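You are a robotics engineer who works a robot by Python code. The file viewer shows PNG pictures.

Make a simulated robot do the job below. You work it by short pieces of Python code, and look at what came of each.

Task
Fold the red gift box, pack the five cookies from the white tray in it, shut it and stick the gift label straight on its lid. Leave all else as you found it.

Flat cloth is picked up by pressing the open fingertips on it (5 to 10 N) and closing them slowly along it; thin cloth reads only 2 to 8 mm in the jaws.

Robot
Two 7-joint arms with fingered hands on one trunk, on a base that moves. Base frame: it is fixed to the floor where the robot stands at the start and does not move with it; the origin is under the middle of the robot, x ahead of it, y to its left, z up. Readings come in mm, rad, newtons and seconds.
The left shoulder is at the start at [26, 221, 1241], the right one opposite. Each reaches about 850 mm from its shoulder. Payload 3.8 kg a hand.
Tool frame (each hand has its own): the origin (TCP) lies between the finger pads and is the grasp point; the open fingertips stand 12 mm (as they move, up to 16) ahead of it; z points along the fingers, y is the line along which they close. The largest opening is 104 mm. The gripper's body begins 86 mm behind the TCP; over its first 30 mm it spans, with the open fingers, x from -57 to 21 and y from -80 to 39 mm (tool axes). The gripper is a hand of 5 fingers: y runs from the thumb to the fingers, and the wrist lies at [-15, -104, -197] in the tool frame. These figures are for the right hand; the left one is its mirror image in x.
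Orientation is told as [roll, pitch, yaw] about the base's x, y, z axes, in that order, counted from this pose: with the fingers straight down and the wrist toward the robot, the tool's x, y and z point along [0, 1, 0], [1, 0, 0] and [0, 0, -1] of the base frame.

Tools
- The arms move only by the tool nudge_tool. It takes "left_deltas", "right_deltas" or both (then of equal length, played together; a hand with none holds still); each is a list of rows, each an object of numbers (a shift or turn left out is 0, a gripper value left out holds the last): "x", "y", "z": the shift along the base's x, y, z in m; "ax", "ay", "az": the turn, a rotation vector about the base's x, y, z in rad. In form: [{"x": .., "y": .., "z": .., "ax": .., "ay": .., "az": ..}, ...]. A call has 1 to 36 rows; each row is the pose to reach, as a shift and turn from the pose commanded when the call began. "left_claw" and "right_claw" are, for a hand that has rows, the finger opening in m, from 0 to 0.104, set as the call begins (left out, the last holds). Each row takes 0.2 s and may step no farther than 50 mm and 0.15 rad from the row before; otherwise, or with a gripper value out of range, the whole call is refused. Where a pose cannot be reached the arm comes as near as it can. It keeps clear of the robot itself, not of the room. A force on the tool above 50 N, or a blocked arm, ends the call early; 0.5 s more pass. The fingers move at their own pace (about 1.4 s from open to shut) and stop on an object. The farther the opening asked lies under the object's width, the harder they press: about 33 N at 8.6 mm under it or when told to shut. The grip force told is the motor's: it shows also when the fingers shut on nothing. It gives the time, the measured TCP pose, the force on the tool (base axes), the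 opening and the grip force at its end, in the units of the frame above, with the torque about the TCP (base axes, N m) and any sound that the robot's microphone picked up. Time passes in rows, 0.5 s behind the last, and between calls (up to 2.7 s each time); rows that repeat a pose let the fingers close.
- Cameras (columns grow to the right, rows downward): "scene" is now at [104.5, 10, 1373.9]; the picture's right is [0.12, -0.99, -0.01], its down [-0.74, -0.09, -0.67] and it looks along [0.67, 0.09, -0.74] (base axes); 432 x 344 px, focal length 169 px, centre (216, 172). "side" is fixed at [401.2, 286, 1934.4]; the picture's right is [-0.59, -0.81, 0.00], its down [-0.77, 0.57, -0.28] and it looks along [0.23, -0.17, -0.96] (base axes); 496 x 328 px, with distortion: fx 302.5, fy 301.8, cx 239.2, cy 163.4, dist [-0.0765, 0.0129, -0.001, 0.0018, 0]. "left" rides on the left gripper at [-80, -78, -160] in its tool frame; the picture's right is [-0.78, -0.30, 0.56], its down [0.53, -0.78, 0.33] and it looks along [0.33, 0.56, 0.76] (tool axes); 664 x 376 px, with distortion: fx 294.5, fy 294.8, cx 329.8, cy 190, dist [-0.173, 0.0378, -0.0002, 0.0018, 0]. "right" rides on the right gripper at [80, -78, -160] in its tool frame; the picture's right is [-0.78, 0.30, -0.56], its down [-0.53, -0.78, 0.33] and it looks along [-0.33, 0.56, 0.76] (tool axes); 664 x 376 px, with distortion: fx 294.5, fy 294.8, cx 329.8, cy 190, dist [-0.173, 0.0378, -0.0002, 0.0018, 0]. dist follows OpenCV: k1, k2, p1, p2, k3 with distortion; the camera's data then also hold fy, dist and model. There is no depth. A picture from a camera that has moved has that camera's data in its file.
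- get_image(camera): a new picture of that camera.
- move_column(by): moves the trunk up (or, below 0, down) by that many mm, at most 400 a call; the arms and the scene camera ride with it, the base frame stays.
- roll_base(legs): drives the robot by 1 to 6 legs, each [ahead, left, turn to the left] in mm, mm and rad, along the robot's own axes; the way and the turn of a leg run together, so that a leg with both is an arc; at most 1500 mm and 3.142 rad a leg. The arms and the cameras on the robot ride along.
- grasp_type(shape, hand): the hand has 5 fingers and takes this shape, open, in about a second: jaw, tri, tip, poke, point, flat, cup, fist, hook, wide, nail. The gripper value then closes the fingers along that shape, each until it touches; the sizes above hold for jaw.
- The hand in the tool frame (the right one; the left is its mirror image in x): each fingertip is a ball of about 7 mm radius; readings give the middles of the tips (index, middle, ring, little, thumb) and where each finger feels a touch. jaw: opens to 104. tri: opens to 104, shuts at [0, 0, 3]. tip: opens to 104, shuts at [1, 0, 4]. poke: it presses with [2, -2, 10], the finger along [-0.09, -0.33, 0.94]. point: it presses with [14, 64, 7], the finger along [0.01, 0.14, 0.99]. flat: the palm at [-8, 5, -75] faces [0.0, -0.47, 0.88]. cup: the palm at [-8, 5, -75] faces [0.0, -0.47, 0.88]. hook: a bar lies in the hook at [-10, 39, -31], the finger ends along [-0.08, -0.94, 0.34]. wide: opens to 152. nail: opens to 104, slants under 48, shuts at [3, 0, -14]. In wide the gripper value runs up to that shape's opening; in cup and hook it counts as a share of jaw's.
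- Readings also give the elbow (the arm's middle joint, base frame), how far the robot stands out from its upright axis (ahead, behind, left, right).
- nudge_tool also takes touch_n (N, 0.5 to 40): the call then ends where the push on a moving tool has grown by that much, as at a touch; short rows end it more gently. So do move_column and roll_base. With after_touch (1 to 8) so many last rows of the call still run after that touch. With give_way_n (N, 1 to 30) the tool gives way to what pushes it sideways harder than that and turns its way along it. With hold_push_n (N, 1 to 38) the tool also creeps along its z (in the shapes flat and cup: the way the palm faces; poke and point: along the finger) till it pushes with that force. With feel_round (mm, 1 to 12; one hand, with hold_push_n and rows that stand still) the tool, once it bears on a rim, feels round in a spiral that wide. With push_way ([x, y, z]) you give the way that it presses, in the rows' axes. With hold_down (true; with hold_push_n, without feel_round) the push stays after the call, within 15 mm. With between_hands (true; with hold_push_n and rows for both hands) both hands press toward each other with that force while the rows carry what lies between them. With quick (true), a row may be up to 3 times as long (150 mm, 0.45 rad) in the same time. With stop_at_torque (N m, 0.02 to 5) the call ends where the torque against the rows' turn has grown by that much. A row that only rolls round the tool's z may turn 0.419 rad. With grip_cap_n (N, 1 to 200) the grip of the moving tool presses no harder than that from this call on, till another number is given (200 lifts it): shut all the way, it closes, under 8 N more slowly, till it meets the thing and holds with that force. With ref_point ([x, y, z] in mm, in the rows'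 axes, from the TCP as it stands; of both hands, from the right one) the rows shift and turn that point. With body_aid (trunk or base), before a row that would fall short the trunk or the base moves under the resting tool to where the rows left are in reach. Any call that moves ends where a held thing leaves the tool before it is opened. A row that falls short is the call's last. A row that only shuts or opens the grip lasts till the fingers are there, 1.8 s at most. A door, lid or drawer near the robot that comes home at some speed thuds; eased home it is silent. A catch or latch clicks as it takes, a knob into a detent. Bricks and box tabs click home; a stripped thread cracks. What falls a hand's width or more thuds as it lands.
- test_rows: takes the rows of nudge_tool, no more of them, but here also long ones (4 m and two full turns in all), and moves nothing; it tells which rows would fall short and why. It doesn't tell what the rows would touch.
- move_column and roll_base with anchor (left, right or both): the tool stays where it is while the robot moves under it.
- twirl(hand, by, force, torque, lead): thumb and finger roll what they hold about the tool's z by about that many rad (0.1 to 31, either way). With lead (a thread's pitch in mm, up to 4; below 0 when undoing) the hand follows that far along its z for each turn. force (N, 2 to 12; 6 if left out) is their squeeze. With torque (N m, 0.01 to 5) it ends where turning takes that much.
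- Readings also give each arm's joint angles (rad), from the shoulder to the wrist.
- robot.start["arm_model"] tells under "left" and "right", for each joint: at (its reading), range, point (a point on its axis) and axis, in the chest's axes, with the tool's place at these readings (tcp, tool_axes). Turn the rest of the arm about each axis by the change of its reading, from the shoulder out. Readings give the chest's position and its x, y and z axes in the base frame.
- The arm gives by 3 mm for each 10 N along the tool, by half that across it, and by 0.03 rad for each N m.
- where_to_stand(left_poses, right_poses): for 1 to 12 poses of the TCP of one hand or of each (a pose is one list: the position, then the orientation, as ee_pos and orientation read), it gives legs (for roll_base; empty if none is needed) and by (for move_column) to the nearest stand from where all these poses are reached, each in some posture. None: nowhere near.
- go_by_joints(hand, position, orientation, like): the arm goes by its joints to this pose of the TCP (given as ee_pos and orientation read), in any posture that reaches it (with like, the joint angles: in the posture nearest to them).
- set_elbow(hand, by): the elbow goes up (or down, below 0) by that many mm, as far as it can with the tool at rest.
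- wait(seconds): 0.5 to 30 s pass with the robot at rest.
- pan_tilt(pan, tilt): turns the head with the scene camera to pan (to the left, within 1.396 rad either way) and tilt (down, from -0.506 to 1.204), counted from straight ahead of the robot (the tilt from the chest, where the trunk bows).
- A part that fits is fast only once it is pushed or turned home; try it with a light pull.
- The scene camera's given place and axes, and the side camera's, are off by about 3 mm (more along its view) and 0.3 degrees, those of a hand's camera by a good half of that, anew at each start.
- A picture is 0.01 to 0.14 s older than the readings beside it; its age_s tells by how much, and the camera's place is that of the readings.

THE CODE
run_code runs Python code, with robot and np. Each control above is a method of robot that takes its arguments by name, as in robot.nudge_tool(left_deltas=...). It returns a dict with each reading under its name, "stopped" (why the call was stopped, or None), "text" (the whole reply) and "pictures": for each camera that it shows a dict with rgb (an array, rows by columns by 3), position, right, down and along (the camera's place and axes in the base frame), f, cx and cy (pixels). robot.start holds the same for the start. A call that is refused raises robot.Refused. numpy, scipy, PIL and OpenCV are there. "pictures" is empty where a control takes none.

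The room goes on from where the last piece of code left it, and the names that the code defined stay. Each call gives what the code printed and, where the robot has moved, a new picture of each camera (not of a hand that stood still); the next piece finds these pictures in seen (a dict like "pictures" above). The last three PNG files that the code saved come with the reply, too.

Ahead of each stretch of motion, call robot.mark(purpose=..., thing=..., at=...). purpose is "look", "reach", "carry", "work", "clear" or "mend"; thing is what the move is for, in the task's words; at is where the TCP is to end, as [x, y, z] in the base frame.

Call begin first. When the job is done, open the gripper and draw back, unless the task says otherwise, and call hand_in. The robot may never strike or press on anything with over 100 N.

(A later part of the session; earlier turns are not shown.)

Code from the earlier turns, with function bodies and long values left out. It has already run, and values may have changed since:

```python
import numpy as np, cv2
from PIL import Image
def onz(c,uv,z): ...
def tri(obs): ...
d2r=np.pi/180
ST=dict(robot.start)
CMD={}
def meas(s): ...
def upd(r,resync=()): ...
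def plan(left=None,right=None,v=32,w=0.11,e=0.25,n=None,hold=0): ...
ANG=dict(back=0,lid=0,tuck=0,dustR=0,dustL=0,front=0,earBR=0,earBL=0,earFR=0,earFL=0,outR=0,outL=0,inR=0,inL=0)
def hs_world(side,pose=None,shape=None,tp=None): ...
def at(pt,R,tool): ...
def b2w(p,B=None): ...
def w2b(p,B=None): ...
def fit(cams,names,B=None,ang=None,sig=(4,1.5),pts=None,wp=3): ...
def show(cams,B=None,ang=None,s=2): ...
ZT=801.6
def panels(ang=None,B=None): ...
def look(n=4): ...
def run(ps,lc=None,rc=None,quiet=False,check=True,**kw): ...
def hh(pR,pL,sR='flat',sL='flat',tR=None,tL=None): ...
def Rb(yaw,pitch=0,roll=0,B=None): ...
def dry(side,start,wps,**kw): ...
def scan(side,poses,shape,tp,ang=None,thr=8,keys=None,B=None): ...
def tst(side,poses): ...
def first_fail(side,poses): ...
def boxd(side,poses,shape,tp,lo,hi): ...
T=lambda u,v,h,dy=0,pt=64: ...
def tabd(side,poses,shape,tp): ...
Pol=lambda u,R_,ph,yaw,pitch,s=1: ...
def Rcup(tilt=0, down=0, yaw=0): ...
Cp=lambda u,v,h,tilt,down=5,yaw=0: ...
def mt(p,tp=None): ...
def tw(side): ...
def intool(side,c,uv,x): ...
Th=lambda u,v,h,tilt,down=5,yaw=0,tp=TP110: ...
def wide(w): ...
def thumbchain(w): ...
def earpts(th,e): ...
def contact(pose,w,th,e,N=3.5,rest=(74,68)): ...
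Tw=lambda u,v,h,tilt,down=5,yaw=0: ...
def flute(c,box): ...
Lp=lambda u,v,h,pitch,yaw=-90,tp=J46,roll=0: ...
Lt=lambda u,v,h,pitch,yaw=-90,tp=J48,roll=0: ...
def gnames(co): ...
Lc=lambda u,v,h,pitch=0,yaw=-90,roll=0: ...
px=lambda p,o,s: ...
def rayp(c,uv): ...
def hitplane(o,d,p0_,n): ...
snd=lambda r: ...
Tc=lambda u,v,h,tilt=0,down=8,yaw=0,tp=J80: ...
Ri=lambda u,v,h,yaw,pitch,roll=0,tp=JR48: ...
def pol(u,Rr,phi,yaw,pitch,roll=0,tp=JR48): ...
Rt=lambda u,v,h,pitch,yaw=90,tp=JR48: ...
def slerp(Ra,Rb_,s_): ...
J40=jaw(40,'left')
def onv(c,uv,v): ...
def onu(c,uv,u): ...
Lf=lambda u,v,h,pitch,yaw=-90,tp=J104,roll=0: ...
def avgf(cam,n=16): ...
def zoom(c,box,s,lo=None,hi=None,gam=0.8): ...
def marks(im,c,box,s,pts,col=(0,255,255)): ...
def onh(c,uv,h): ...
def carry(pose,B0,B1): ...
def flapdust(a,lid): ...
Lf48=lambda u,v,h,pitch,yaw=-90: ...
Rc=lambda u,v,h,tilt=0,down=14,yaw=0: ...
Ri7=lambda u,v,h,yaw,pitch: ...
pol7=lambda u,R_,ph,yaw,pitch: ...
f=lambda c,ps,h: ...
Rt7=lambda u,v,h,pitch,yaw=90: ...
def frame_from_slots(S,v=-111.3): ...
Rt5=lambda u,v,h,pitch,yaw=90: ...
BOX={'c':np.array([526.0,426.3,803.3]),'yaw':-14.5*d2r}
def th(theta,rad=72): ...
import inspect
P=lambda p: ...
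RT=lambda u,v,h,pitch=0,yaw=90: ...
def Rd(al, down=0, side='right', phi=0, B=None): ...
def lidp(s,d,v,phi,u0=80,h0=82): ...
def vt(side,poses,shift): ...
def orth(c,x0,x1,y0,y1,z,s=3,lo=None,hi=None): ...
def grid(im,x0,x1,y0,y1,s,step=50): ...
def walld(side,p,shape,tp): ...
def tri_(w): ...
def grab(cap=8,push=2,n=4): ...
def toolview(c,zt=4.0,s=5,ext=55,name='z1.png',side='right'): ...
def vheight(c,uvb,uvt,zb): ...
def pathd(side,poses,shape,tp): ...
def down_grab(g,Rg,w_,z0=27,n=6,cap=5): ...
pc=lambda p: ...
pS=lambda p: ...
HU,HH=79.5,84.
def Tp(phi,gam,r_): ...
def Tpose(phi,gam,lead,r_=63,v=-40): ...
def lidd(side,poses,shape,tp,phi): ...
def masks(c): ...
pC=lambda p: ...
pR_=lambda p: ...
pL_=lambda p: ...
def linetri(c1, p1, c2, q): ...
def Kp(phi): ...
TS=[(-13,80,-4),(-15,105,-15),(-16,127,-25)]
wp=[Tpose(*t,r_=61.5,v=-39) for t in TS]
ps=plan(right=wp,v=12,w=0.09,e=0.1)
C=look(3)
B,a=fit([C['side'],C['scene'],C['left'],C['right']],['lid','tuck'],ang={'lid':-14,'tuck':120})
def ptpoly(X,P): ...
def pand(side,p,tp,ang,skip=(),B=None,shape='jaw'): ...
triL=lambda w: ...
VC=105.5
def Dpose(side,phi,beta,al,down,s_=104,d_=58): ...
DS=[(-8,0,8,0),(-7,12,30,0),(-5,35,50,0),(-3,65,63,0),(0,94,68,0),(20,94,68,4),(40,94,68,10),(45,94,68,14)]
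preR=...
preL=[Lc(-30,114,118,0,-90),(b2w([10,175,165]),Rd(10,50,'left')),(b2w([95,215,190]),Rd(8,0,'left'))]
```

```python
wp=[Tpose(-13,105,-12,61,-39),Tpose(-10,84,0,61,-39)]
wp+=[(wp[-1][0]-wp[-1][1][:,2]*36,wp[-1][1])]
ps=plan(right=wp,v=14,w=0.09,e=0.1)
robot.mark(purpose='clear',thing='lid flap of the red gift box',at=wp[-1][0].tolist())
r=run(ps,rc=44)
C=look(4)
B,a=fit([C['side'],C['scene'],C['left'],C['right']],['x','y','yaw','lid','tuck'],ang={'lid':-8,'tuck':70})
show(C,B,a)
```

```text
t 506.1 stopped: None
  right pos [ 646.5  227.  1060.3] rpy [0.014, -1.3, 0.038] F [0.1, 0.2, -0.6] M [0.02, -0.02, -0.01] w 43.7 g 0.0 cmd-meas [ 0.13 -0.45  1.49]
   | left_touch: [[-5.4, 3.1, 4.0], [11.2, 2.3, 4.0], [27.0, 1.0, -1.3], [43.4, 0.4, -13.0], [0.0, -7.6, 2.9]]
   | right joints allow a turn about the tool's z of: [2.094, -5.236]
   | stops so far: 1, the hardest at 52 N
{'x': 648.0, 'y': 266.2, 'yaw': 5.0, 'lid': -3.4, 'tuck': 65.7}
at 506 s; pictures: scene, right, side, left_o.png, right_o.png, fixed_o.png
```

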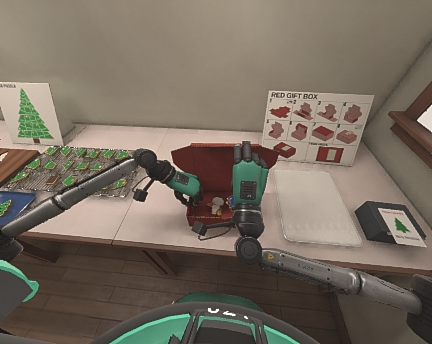

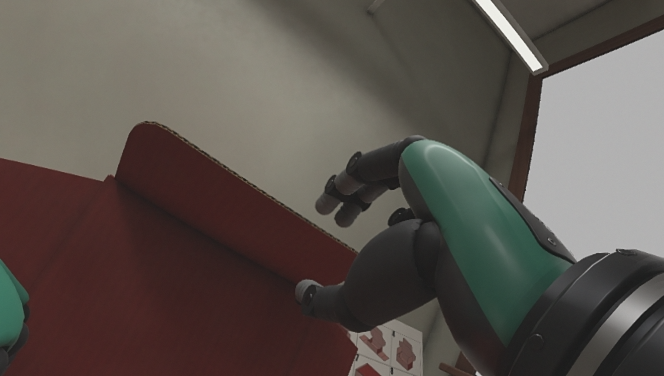

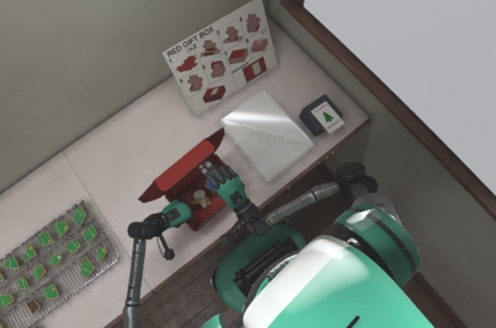

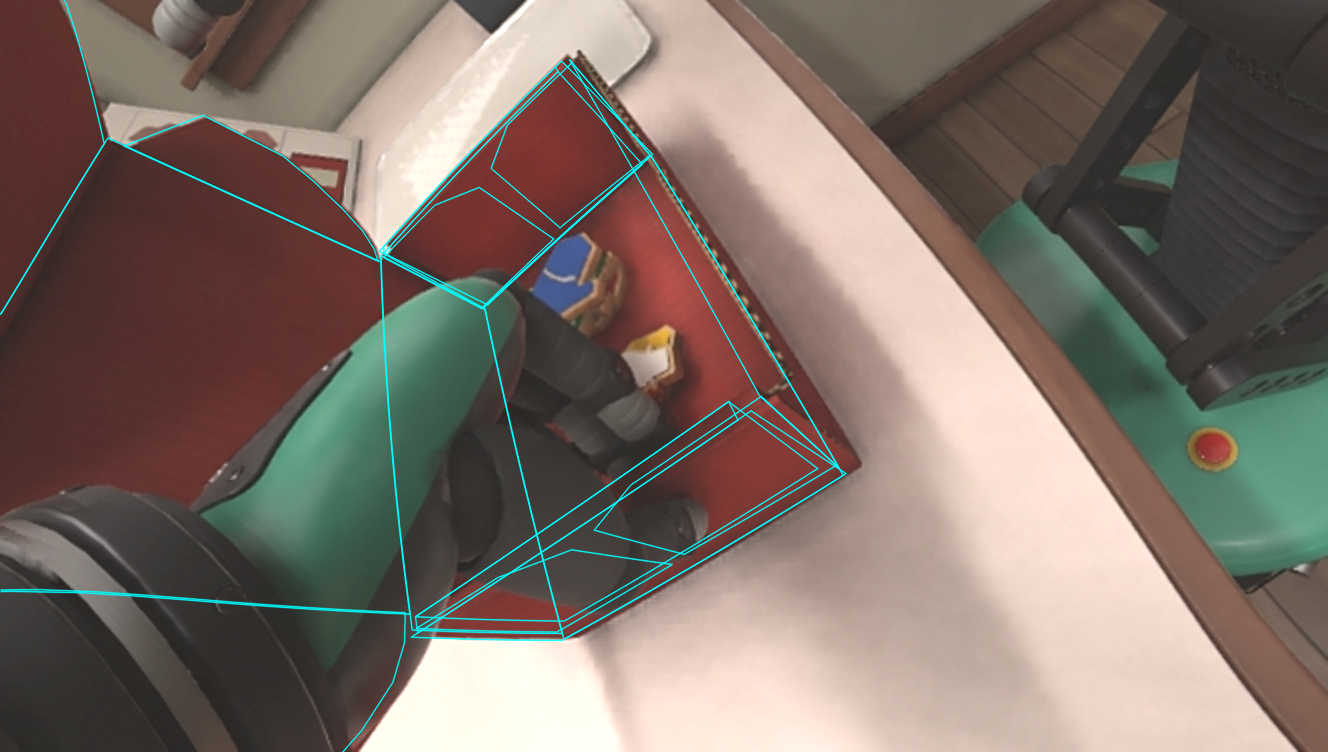

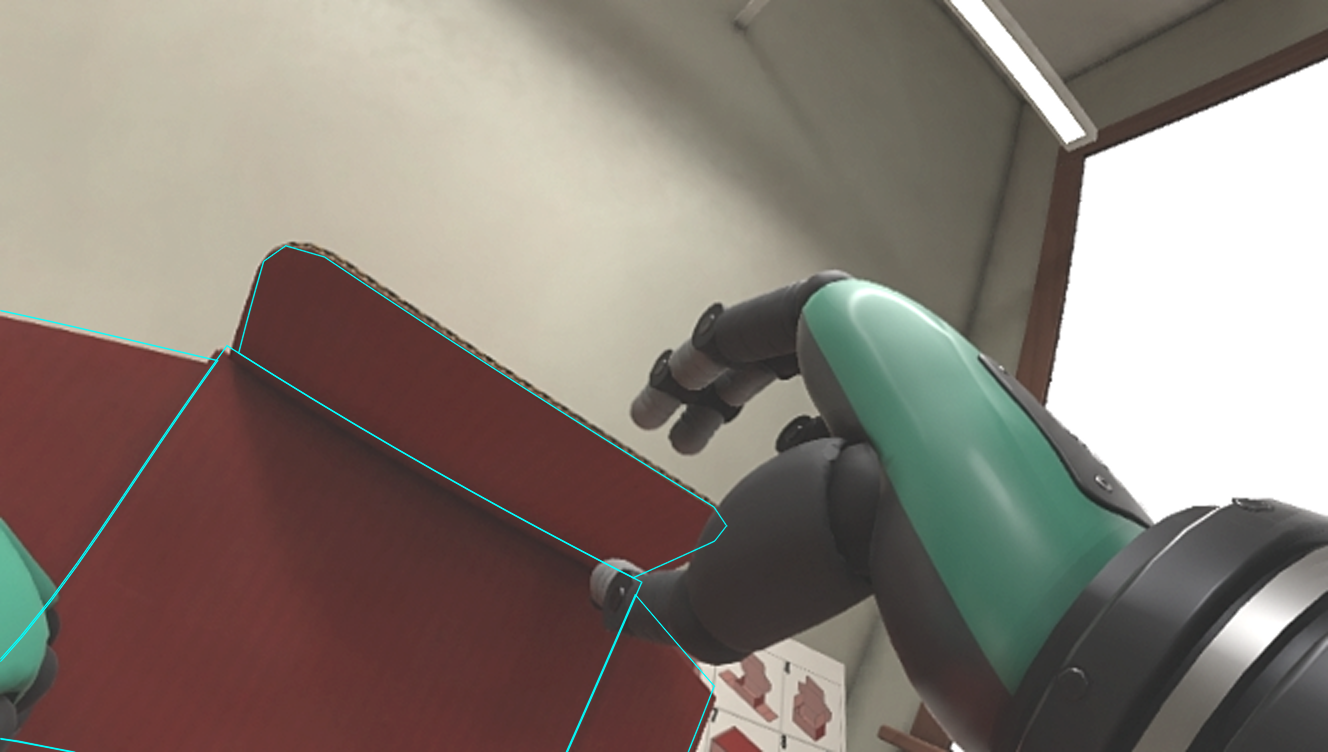

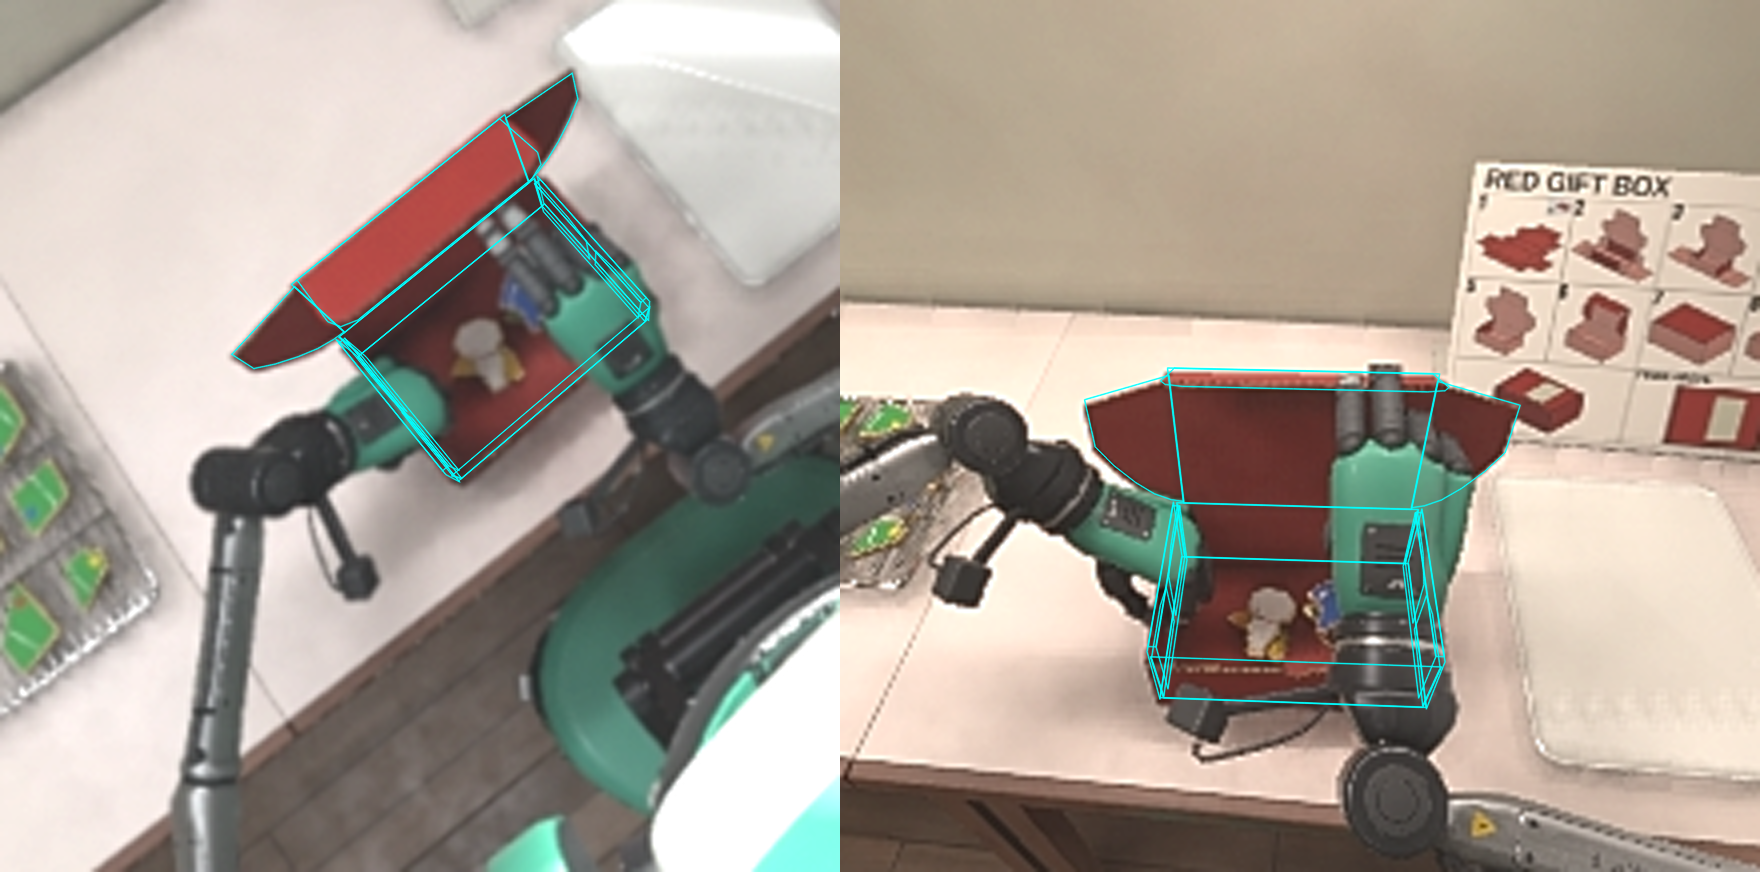

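```python
BOX['c'][:2]=[641,265.5];BOX['yaw']=4.5*d2r;ANG.update(lid=-6,tuck=66)
robot.mark(purpose='reach',thing='side flaps of the lid',at=b2w([95,-165,188]).tolist())
CMD['left']=meas('left')
r=run({'left':[CMD['left']]},lc=40,quiet=True)
p0,Rl=CMD['left']
wL=[(p0+[0,0,30],Rl),(p0+[0,4,58],Rl),(b2w([0,185,165]),Rd(6,55,'left')),(b2w([60,222,186]),Rd(8,20,'left')),(b2w([93,212,188]),Rd(8,0,'left'))]
wR=[(b2w([0,-100,245]),slerp(CMD['right'][1],Rd(25,12),0.3) if inspect.signature(slerp).parameters.__len__()==3 else None),(b2w([25,-190,215]),Rd(30,12)),(b2w([65,-222,192]),Rd(14,3)),(b2w([93,-212,188]),Rd(8,0))]
ps=plan(left=wL,right=wR,v=34,w=0.125)
print(len(ps['left']),tst('left',ps['left']),tst('right',ps['right']))
for p,q in zip(ps['right'],ps['left']): print(pand('right',p,tri_(44),{}),pand('left',q,J40,{}))
```

```text
28 ok ok
{'tuck': (10, 24)} {'outL': (13, 69), 'inL': (17, 9)}
{'tuck': (9, 24)} {'outL': (13, 69), 'inL': (17, 9)}
{'tuck': (8, 24)} {}
{'tuck': (7, 24)} {}
{'tuck': (6, 24)} {}
{'tuck': (7, 9)} {}
{'tuck': (7, 9)} {}
{'tuck': (10, 9)} {}
{'tuck': (13, 9)} {}
{'tuck': (19, 9)} {}
{} {}
{} {}
{} {}
{} {}
{} {}
{} {}
{} {}
{} {}
{} {}
{} {}
{} {}
{} {}
{} {}
{} {}
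{} {}
{} {}
{} {}
{} {}
at 508 s; pictures: scene, left, side
```

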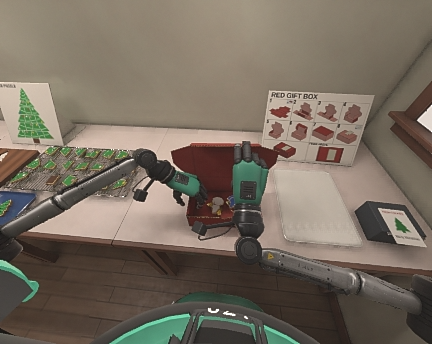

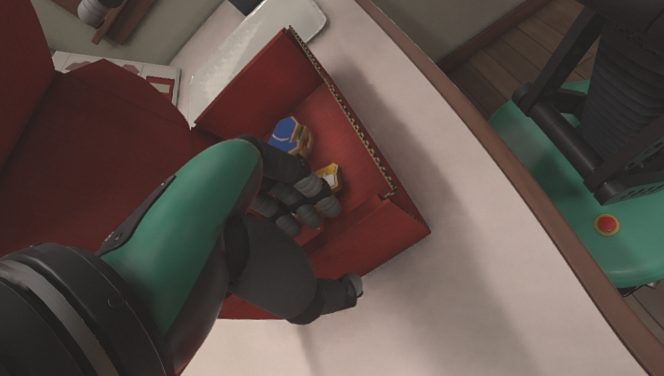

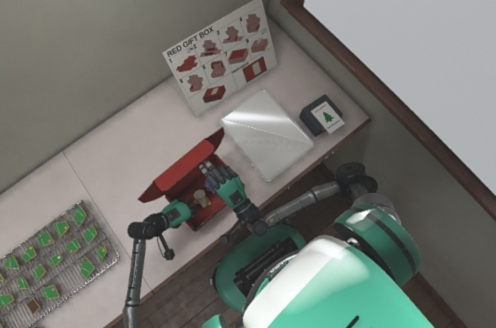

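```python
wR[0]=(b2w([-14,-100,243]),wR[0][1]);wR[1]=(b2w([18,-190,215]),wR[1][1])
ps=plan(left=wL,right=wR,v=34,w=0.13)
r=run(ps)
r=upd(robot.grasp_type(shape='tri',hand='left'));print(r['left_fingertips'],r['right_elbow'],r['left_elbow'])
C=look(8)
B,a=fit([C['side'],C['scene'],C['left'],C['right']],['x','y','yaw','lid','tuck','dustR','dustL'])
show(C,B,a)
```

```text
t 513.8 stopped: None
  left pos [718.4 485.  991.8] rpy [-1.569, 0.005, 0.223] F [-0.7, 0.2, 0.1] M [0.01, -0.01, -0.01] w 39.1 g 0.0 cmd-meas [-1.32 -0.86 -0.5 ]
  right pos [748.9  62.2 988.7] rpy [1.568, 0.0, -0.07] F [0.5, -0.6, 0.5] M [0.02, 0.02, -0.01] w 43.7 g 0.0 cmd-meas [ 1.45 -0.75  2.6 ]
   | left joints allow a turn about the tool's z of: [1.571, -2.618]
   | right joints allow a turn about the tool's z of: [0.175, -1.222]
   | stops so far: 1, the hardest at 52 N
[[-9.6, 57.1, 3.0], [7.3, 57.5, 4.3], [25.2, -6.7, -53.3], [36.8, -8.9, -56.9], [-0.4, -58.1, 2.0]] [318.3, -193.3, 1054.5] [246.4, 635.0, 1004.6]
{'x': 642.6, 'y': 267.2, 'yaw': 5.2, 'lid': -3.3, 'tuck': 65.4, 'dustR': -8.1, 'dustL': -0.9}
at 519 s; pictures: scene, right, left, side, left_o.png, right_o.png, fixed_o.png
```

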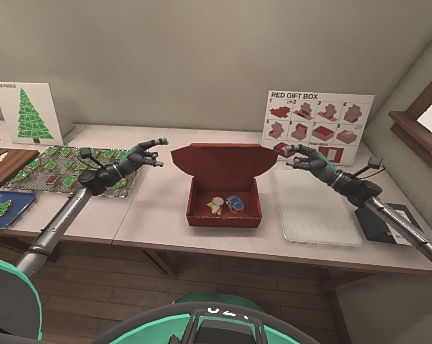

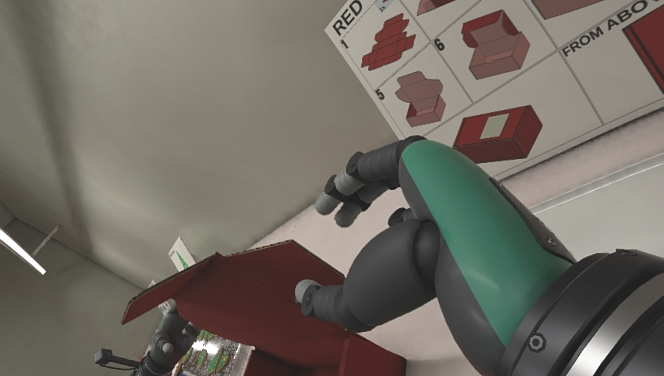

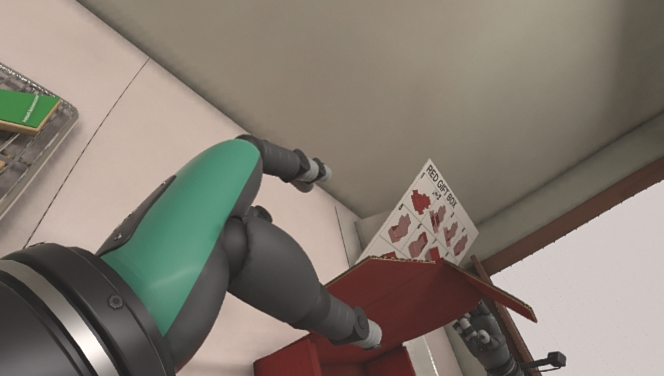

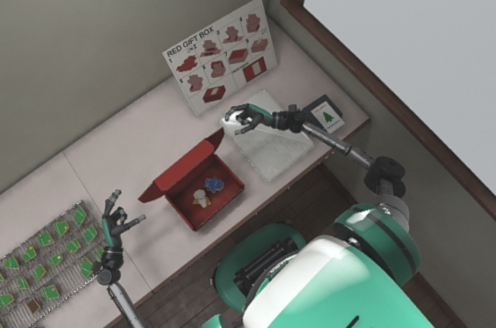

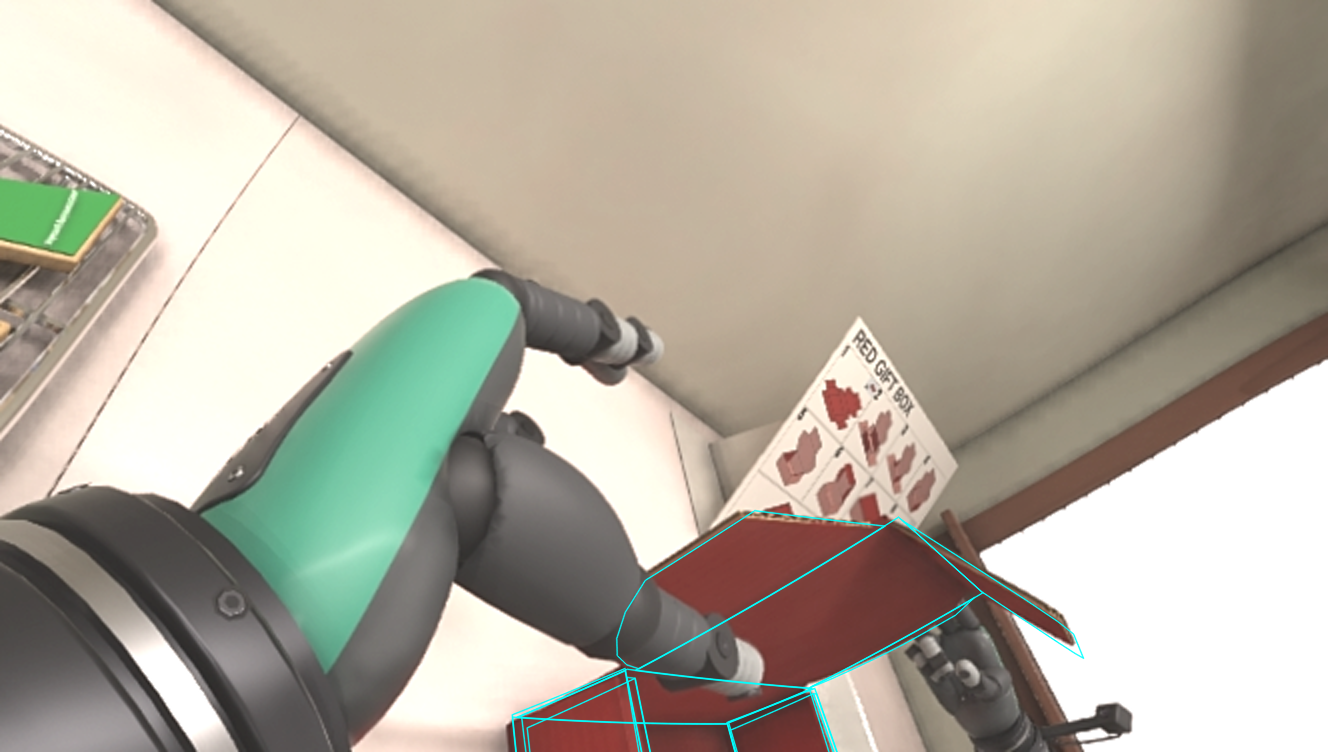

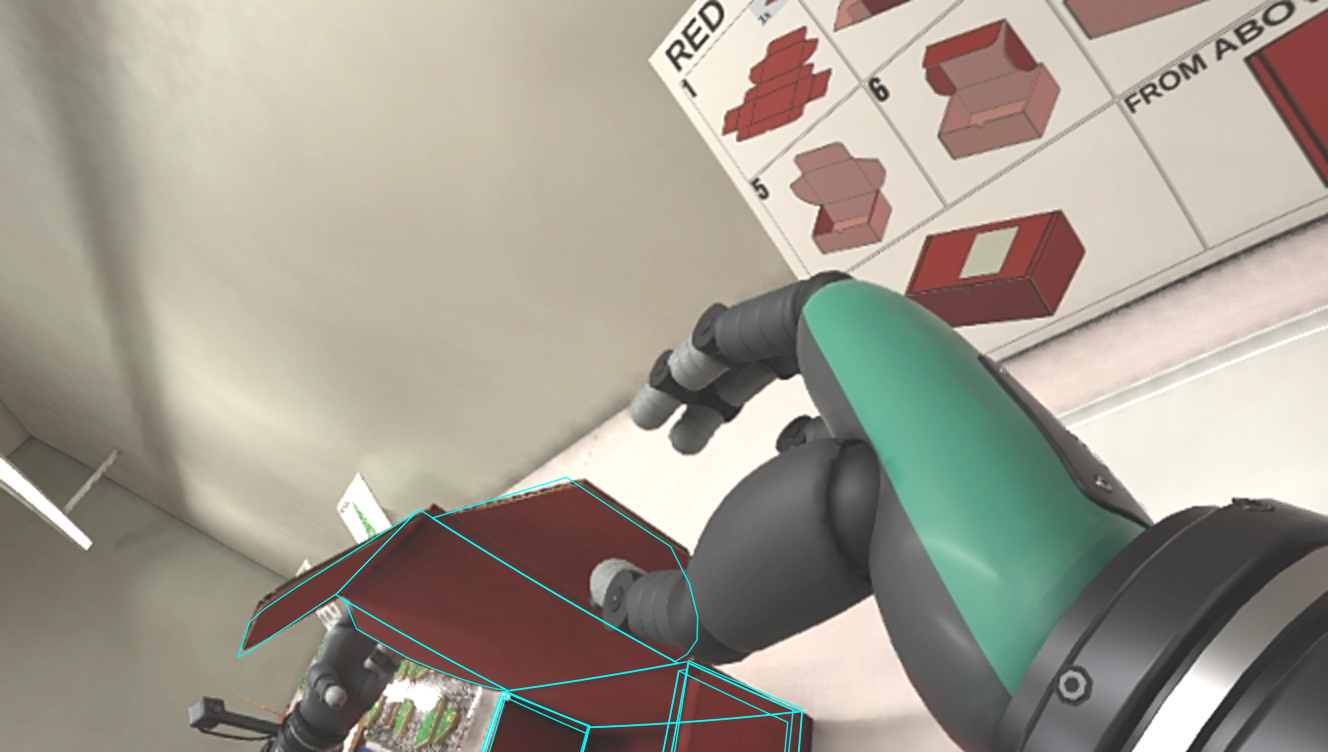

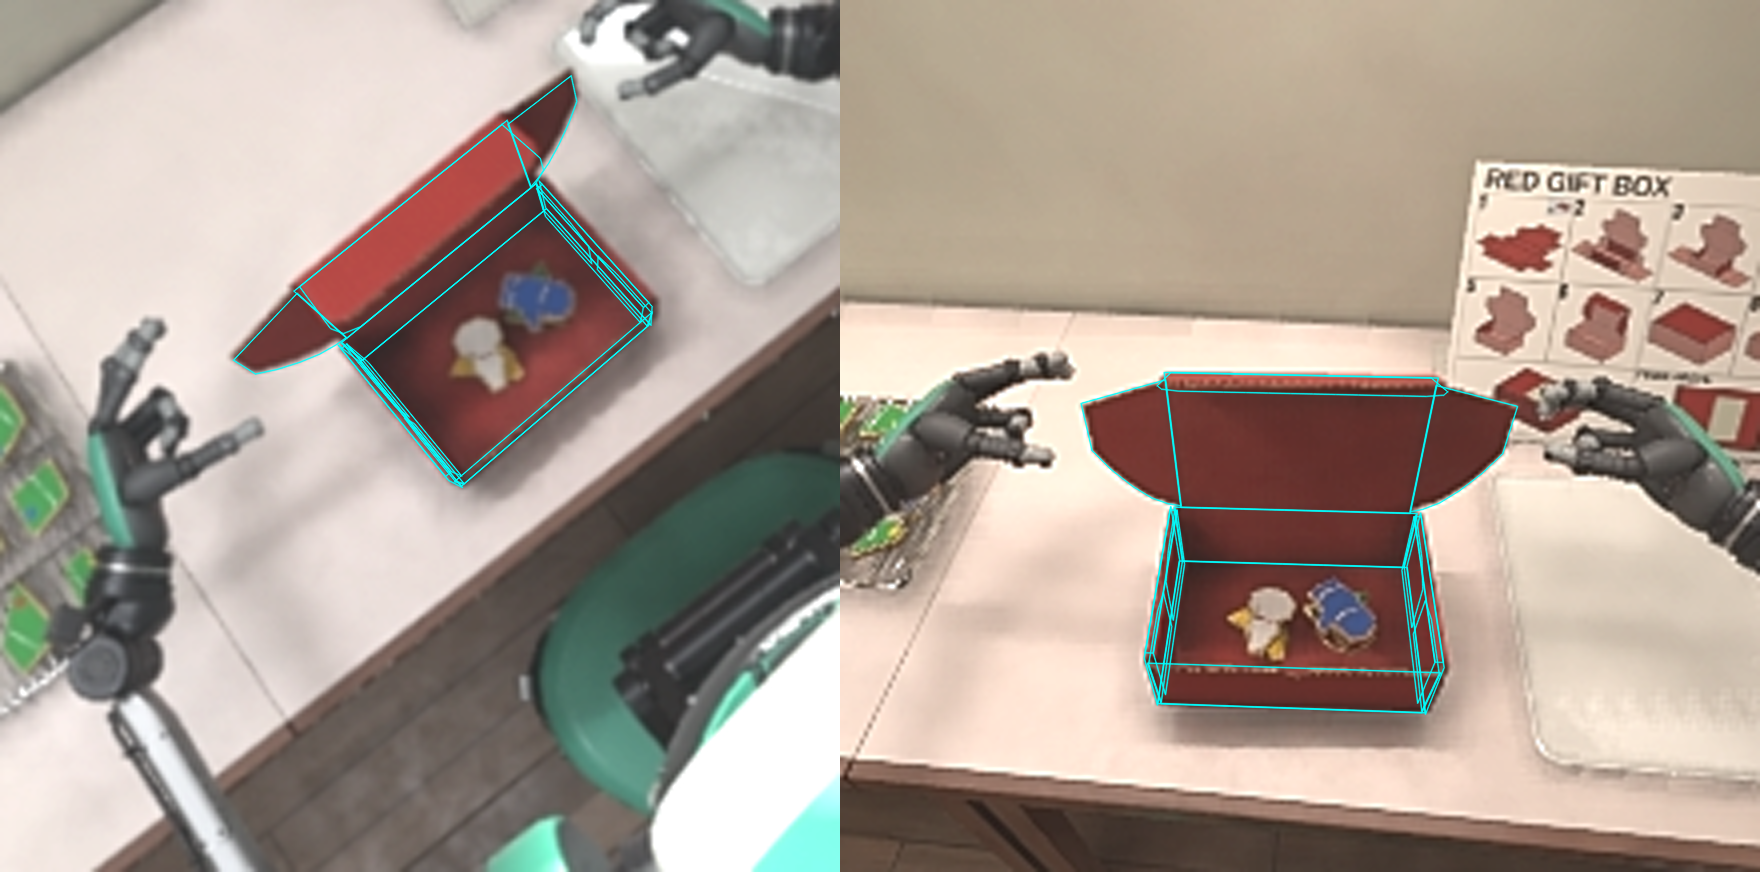

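```python
cc=avgf('scene',16);cr=avgf('right',6);cl=avgf('left',6);cs5=avgf('side',16)
Image.fromarray(zoom(cc,(165,135,290,235),10,lo=20,hi=170)).save('z1.png')
Image.fromarray(np.concatenate([zoom(cr,(110,226,420,376),5,lo=15,hi=130),zoom(cl,(240,226,550,376),5,lo=15,hi=130)],0)).save('z2.png')
Image.fromarray(zoom(cs5,(130,115,255,240),9,lo=20,hi=170)).save('z3.png')
```

```text
at 525 s; pictures: z1.png, z2.png, z3.png
```

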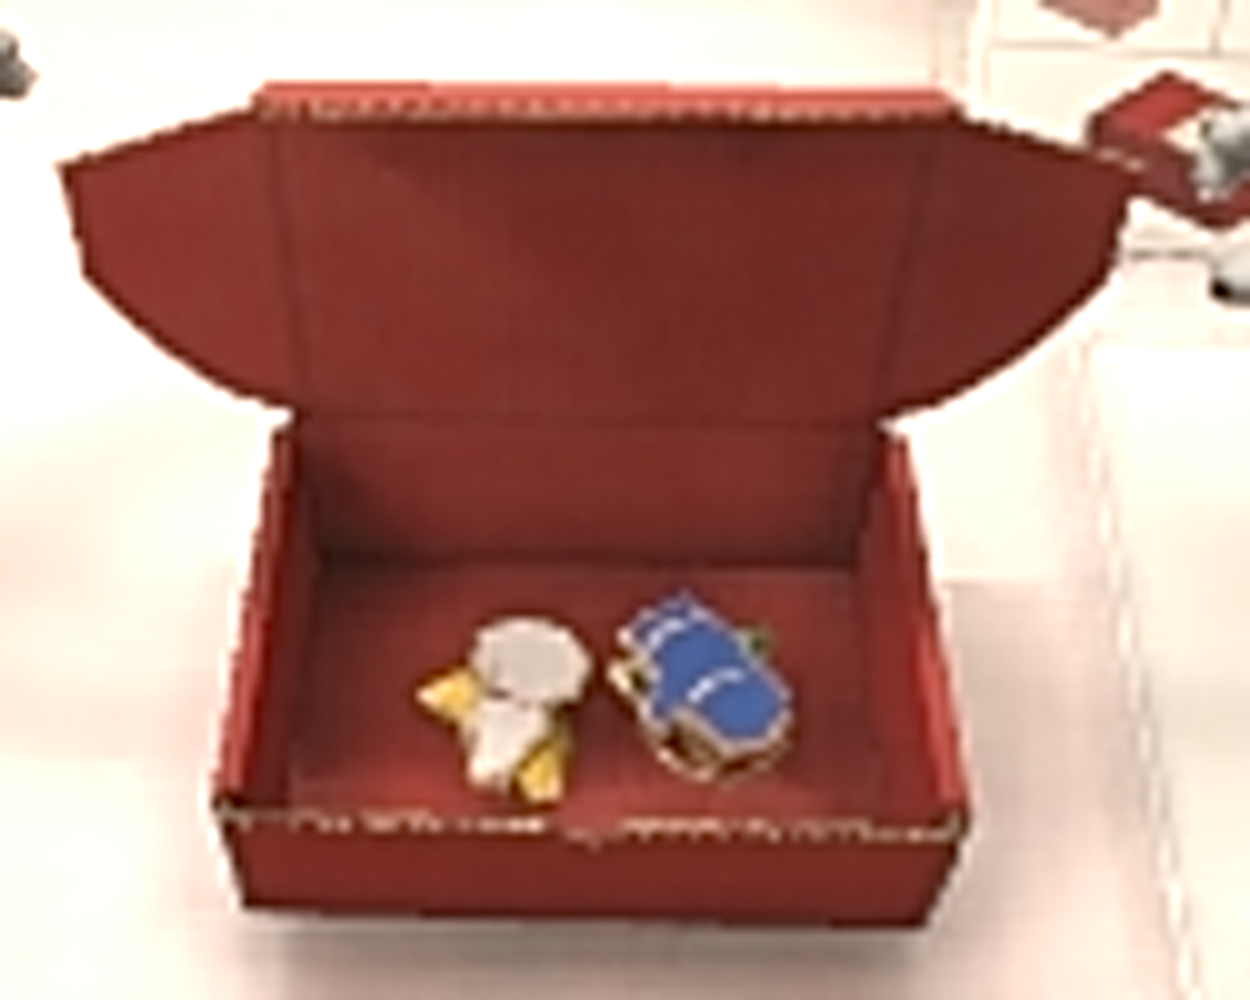

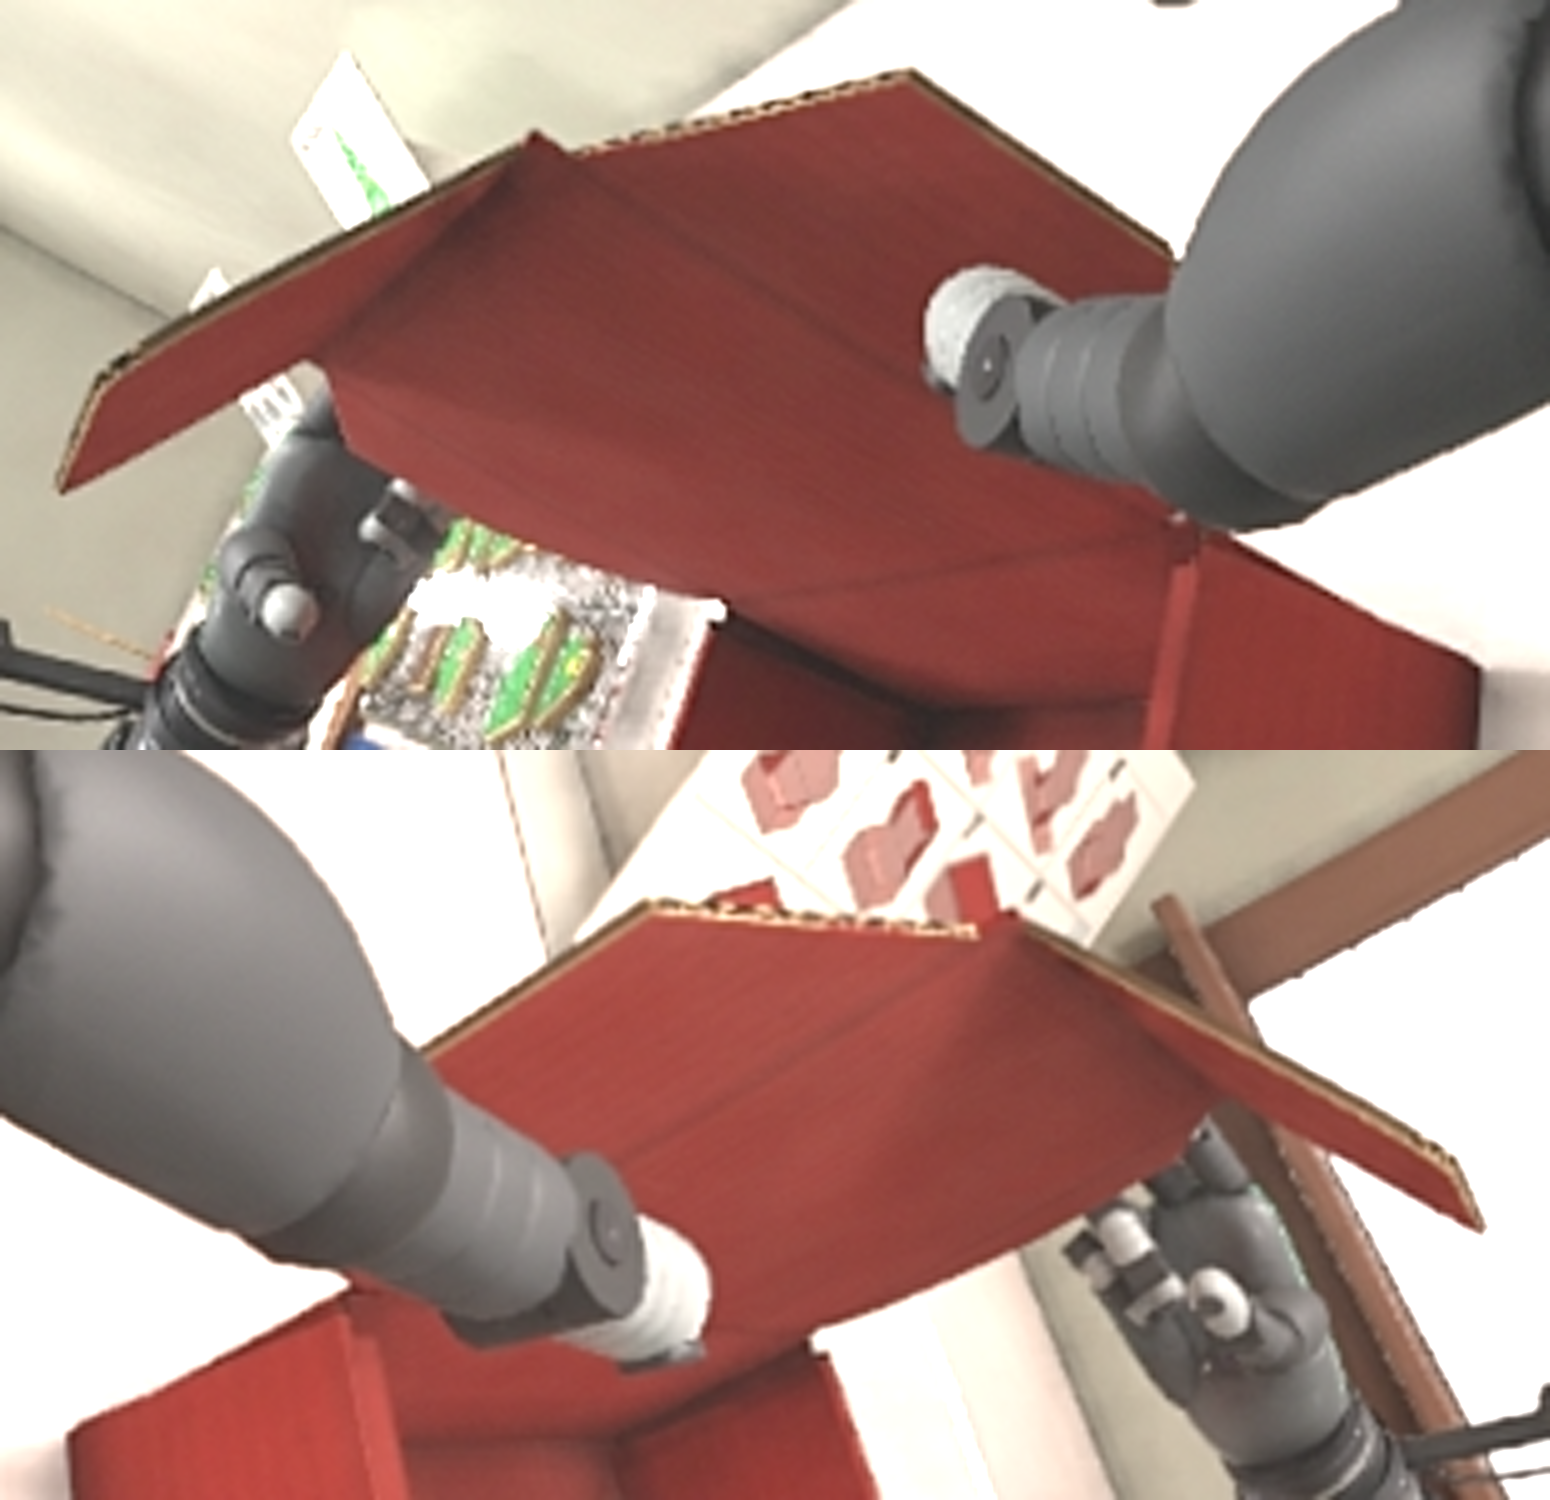

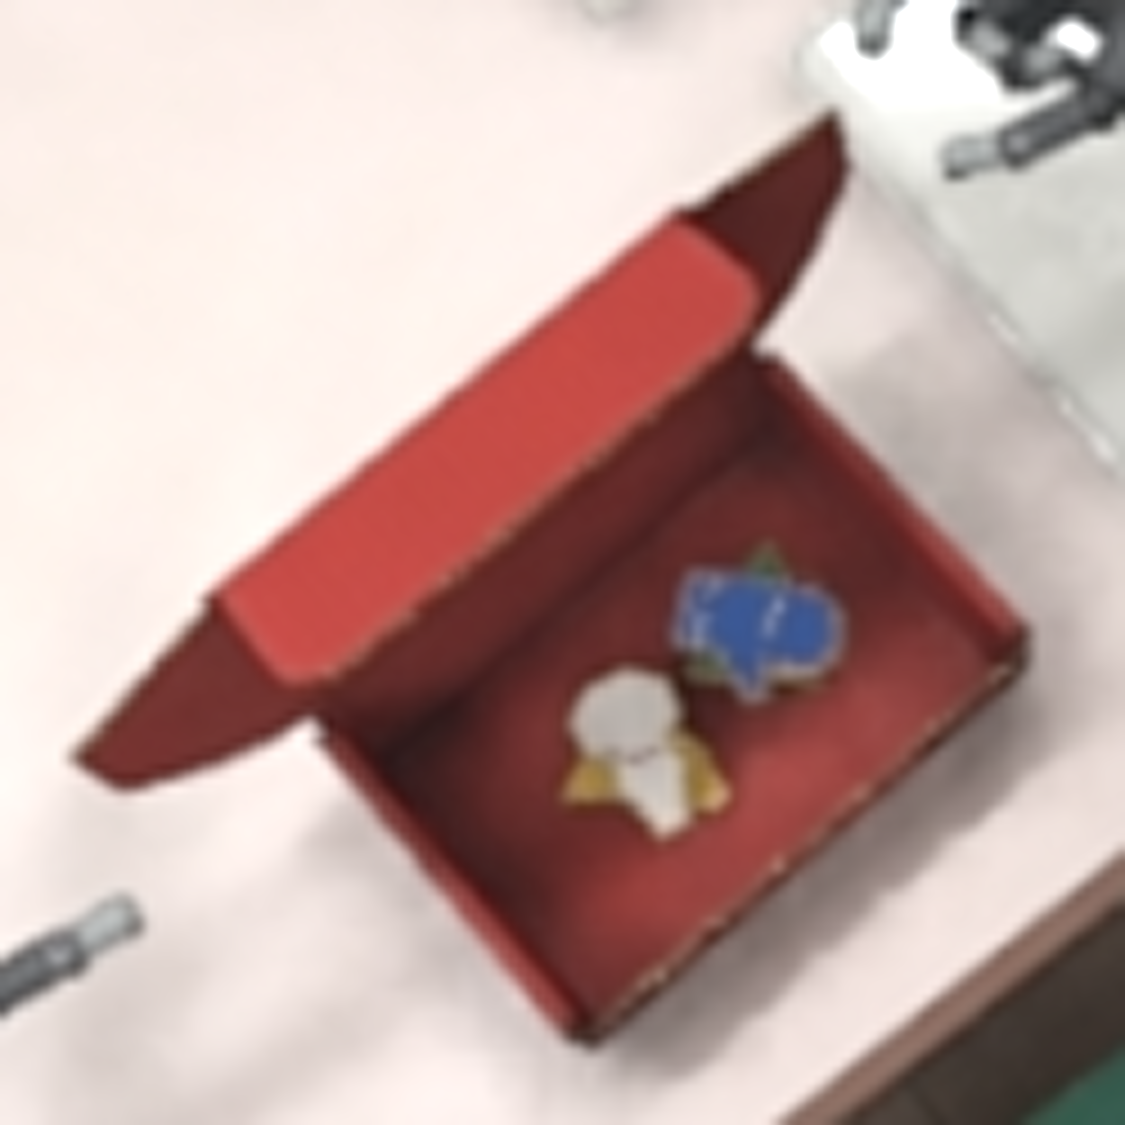

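```python
pC=lambda p:px(p,(165,135),10);pR_=lambda p:px(p,(110,226),5);pL_=lambda p:px((p[0],p[1]-750),(240,226),5);pS=lambda p:px(p,(130,115),9)
fl,fr=onz(cc,pC((245,907)),ZT).ravel(),onz(cc,pC((925,925)),ZT).ravel()
brr=onz(cr,pR_((1478,668)),ZT+1).ravel();bl=onz(cl,pL_((68,1432)),ZT+1).ravel()
print(fl,fr,brr,bl)
BOX['c'][:2]=[642,266.5];BOX['yaw']=5.0*d2r
for q in(fl,fr,brr,bl): print(w2b(q).round(1))
OB={'dustR top':[(cr,pR_((908,76))),(cl,pL_((1211,1113))),(cc,pC((1135,192))),(cs5,pS((835,108)))],
'dustL top':[(cl,pL_((650,906))),(cr,pR_((328,378))),(cc,pC((62,168))),(cs5,pS((72,757)))],
'lid cR':[(cr,pR_((537,134))),(cc,pC((950,98))),(cs5,pS((680,210)))],
'lid cL':[(cl,pL_((1010,914))),(cc,pC((258,88))),(cs5,pS((208,600)))],
'root R':[(cr,pR_((1178,517))),(cl,pL_((815,1335))),(cc,pC((882,423)))],
'root L':[(cr,pR_((722,602))),(cl,pL_((350,1283))),(cc,pC((292,411)))]}
for k,ob in OB.items():
    X,e=tri(ob);print(k,w2b(X).round(1),np.round(e,1).tolist())
```

```text
[556.24 377.59 801.6 ] [579.81 138.78 801.6 ] [726.46 150.29 802.6 ] [704.89 394.61 802.6 ]
[-75.8 118.1  -1.7]
[ -73.1 -121.8   -1.7]
[  74.  -123.1   -0.7]
[ 73.8 122.1  -0.7]
dustR top [ 102.7 -181.   200.8] [[-5.8, -6.8], [-5.2, 7.4], [1.2, -3.2], [-0.2, 1.0]]
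dustL top [ 95.  180.4 202.4] [[6.9, -8.6], [4.0, 9.5], [-0.1, -2.2], [-0.3, -0.7]]
lid cR [  97.9 -109.   229.6] [[0.8, -2.2], [-0.4, -0.3], [0.6, 0.6]]
lid cL [ 94.9 109.3 229.2] [[-0.3, -1.3], [0.5, -0.1], [-0.0, 0.7]]
root R [  84.4 -111.    81.2] [[-1.2, -1.2], [-0.1, -0.7], [0.2, 0.7]]
root L [ 82.2 114.8  81.1] [[0.3, -1.8], [1.4, 0.4], [-0.3, 0.7]]
at 525 s; pictures: none, as the robot has not moved
```

```python
for k in('dustR top','dustL top'):
    ob=[OB[k][0]]+OB[k][2:]
    X,e=tri(ob);print(k,w2b(X).round(1),np.round(e,1).tolist())
for k,ob in {'R bot':[(cc,pC((1110,288))),(cs5,pS((850,172))),(cl,pL_((1180,1160)))],'L bot':[(cc,pC((85,272))),(cs5,pS((120,790))),(cr,pR_((345,447)))]}.items():
    X,e=tri(ob);print(k,w2b(X).round(1),np.round(e,1).tolist())
print(w2b(meas('left')[0]),w2b(meas('right')[0]))
```

```text
dustR top [ 102.7 -181.6  192.8] [[3.4, -1.9], [0.7, -1.4], [0.0, 1.8]]
dustL top [ 92.9 181.1 195.4] [[-0.8, -1.8], [-0.1, -0.2], [0.6, 0.3]]
R bot [  85.9 -172.4  185.2] [[0.9, -6.0], [-0.4, 0.6], [-4.0, 10.8]]
L bot [ 75.4 173.4 188.3] [[-0.8, -5.5], [1.0, -0.5], [3.9, 9.8]]
[ 94.75 211.04 188.2 ] [  88.66 -212.03  185.9 ]
at 525 s; pictures: none, as the robot has not moved
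```

```python
HU,HH=80.5,83.
for s_ in('left','right'): CMD[s_]=CMD[s_]
gR=Dpose('right',-5.6,-8,8,0,101,59);gL=Dpose('left',-5.6,-0.5,12,0,101,59)
print(w2b(gR[0]),w2b(gL[0]))
robot.mark(purpose='reach',thing='side flaps of the lid',at=gR[0].tolist())
r=run(plan(left=[gL],right=[gR],v=14),lc=30,rc=30,quiet=True)
print(w2b(meas('right')[0]),w2b(meas('left')[0]),r.get('left_touch'),r.get('right_touch'))
r=run({'left':[CMD['left']]*2,'right':[CMD['right']]*2},lc=0,rc=0,grip_cap_n=18)
print(tw('left'),tw('right'))
```

```text
[  99.01 -167.59  182.72] [ 91.1  168.12 183.47]
[  99.14 -165.67  180.9 ] [ 92.25 168.7  183.6 ] None None
t 529.1 stopped: None
  left pos [719.5 442.5 986.6] rpy [-1.567, 0.004, 0.297] F [-0.5, -0.7, 0.4] M [-0.01, 0.08, 0.01] w 0.0 g 17.8 cmd-meas [-1.4  -0.58  0.17]
  right pos [754.7 109.6 984.1] rpy [1.571, -0.001, -0.059] F [-0.2, 0.2, 1.1] M [0.0, 0.03, -0.03] w 0.1 g 17.5 cmd-meas [ 0.54 -1.42  1.92]
   | left_mean force: [-0.24, -0.29, 0.07]
   | left_touch: [[-12.0, -0.1, 3.5], [9.3, -1.6, 2.2], -, -, [0.2, -3.4, 3.6]]
   | right_mean force: [-0.24, 0.25, 0.07]
   | right_touch: [[5.7, -0.5, 3.0], [-7.9, -0.9, 2.6], -, -, [-0.1, -4.4, 3.3]]
   | left joints allow a turn about the tool's z of: [1.92, -2.967]
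   | right joints allow a turn about the tool's z of: [0.175, -1.222]
   | stops so far: 1, the hardest at 52 N
[[93.2, 165.1, 195.3], [91.4, 166.1, 174.0], None, None, [90.0, 164.3, 183.1]] [[98.5, -163.1, 186.5], [98.1, -163.4, 172.9], None, None, [94.7, -162.2, 180.7]]
at 529 s; pictures: scene, right, left, side
```

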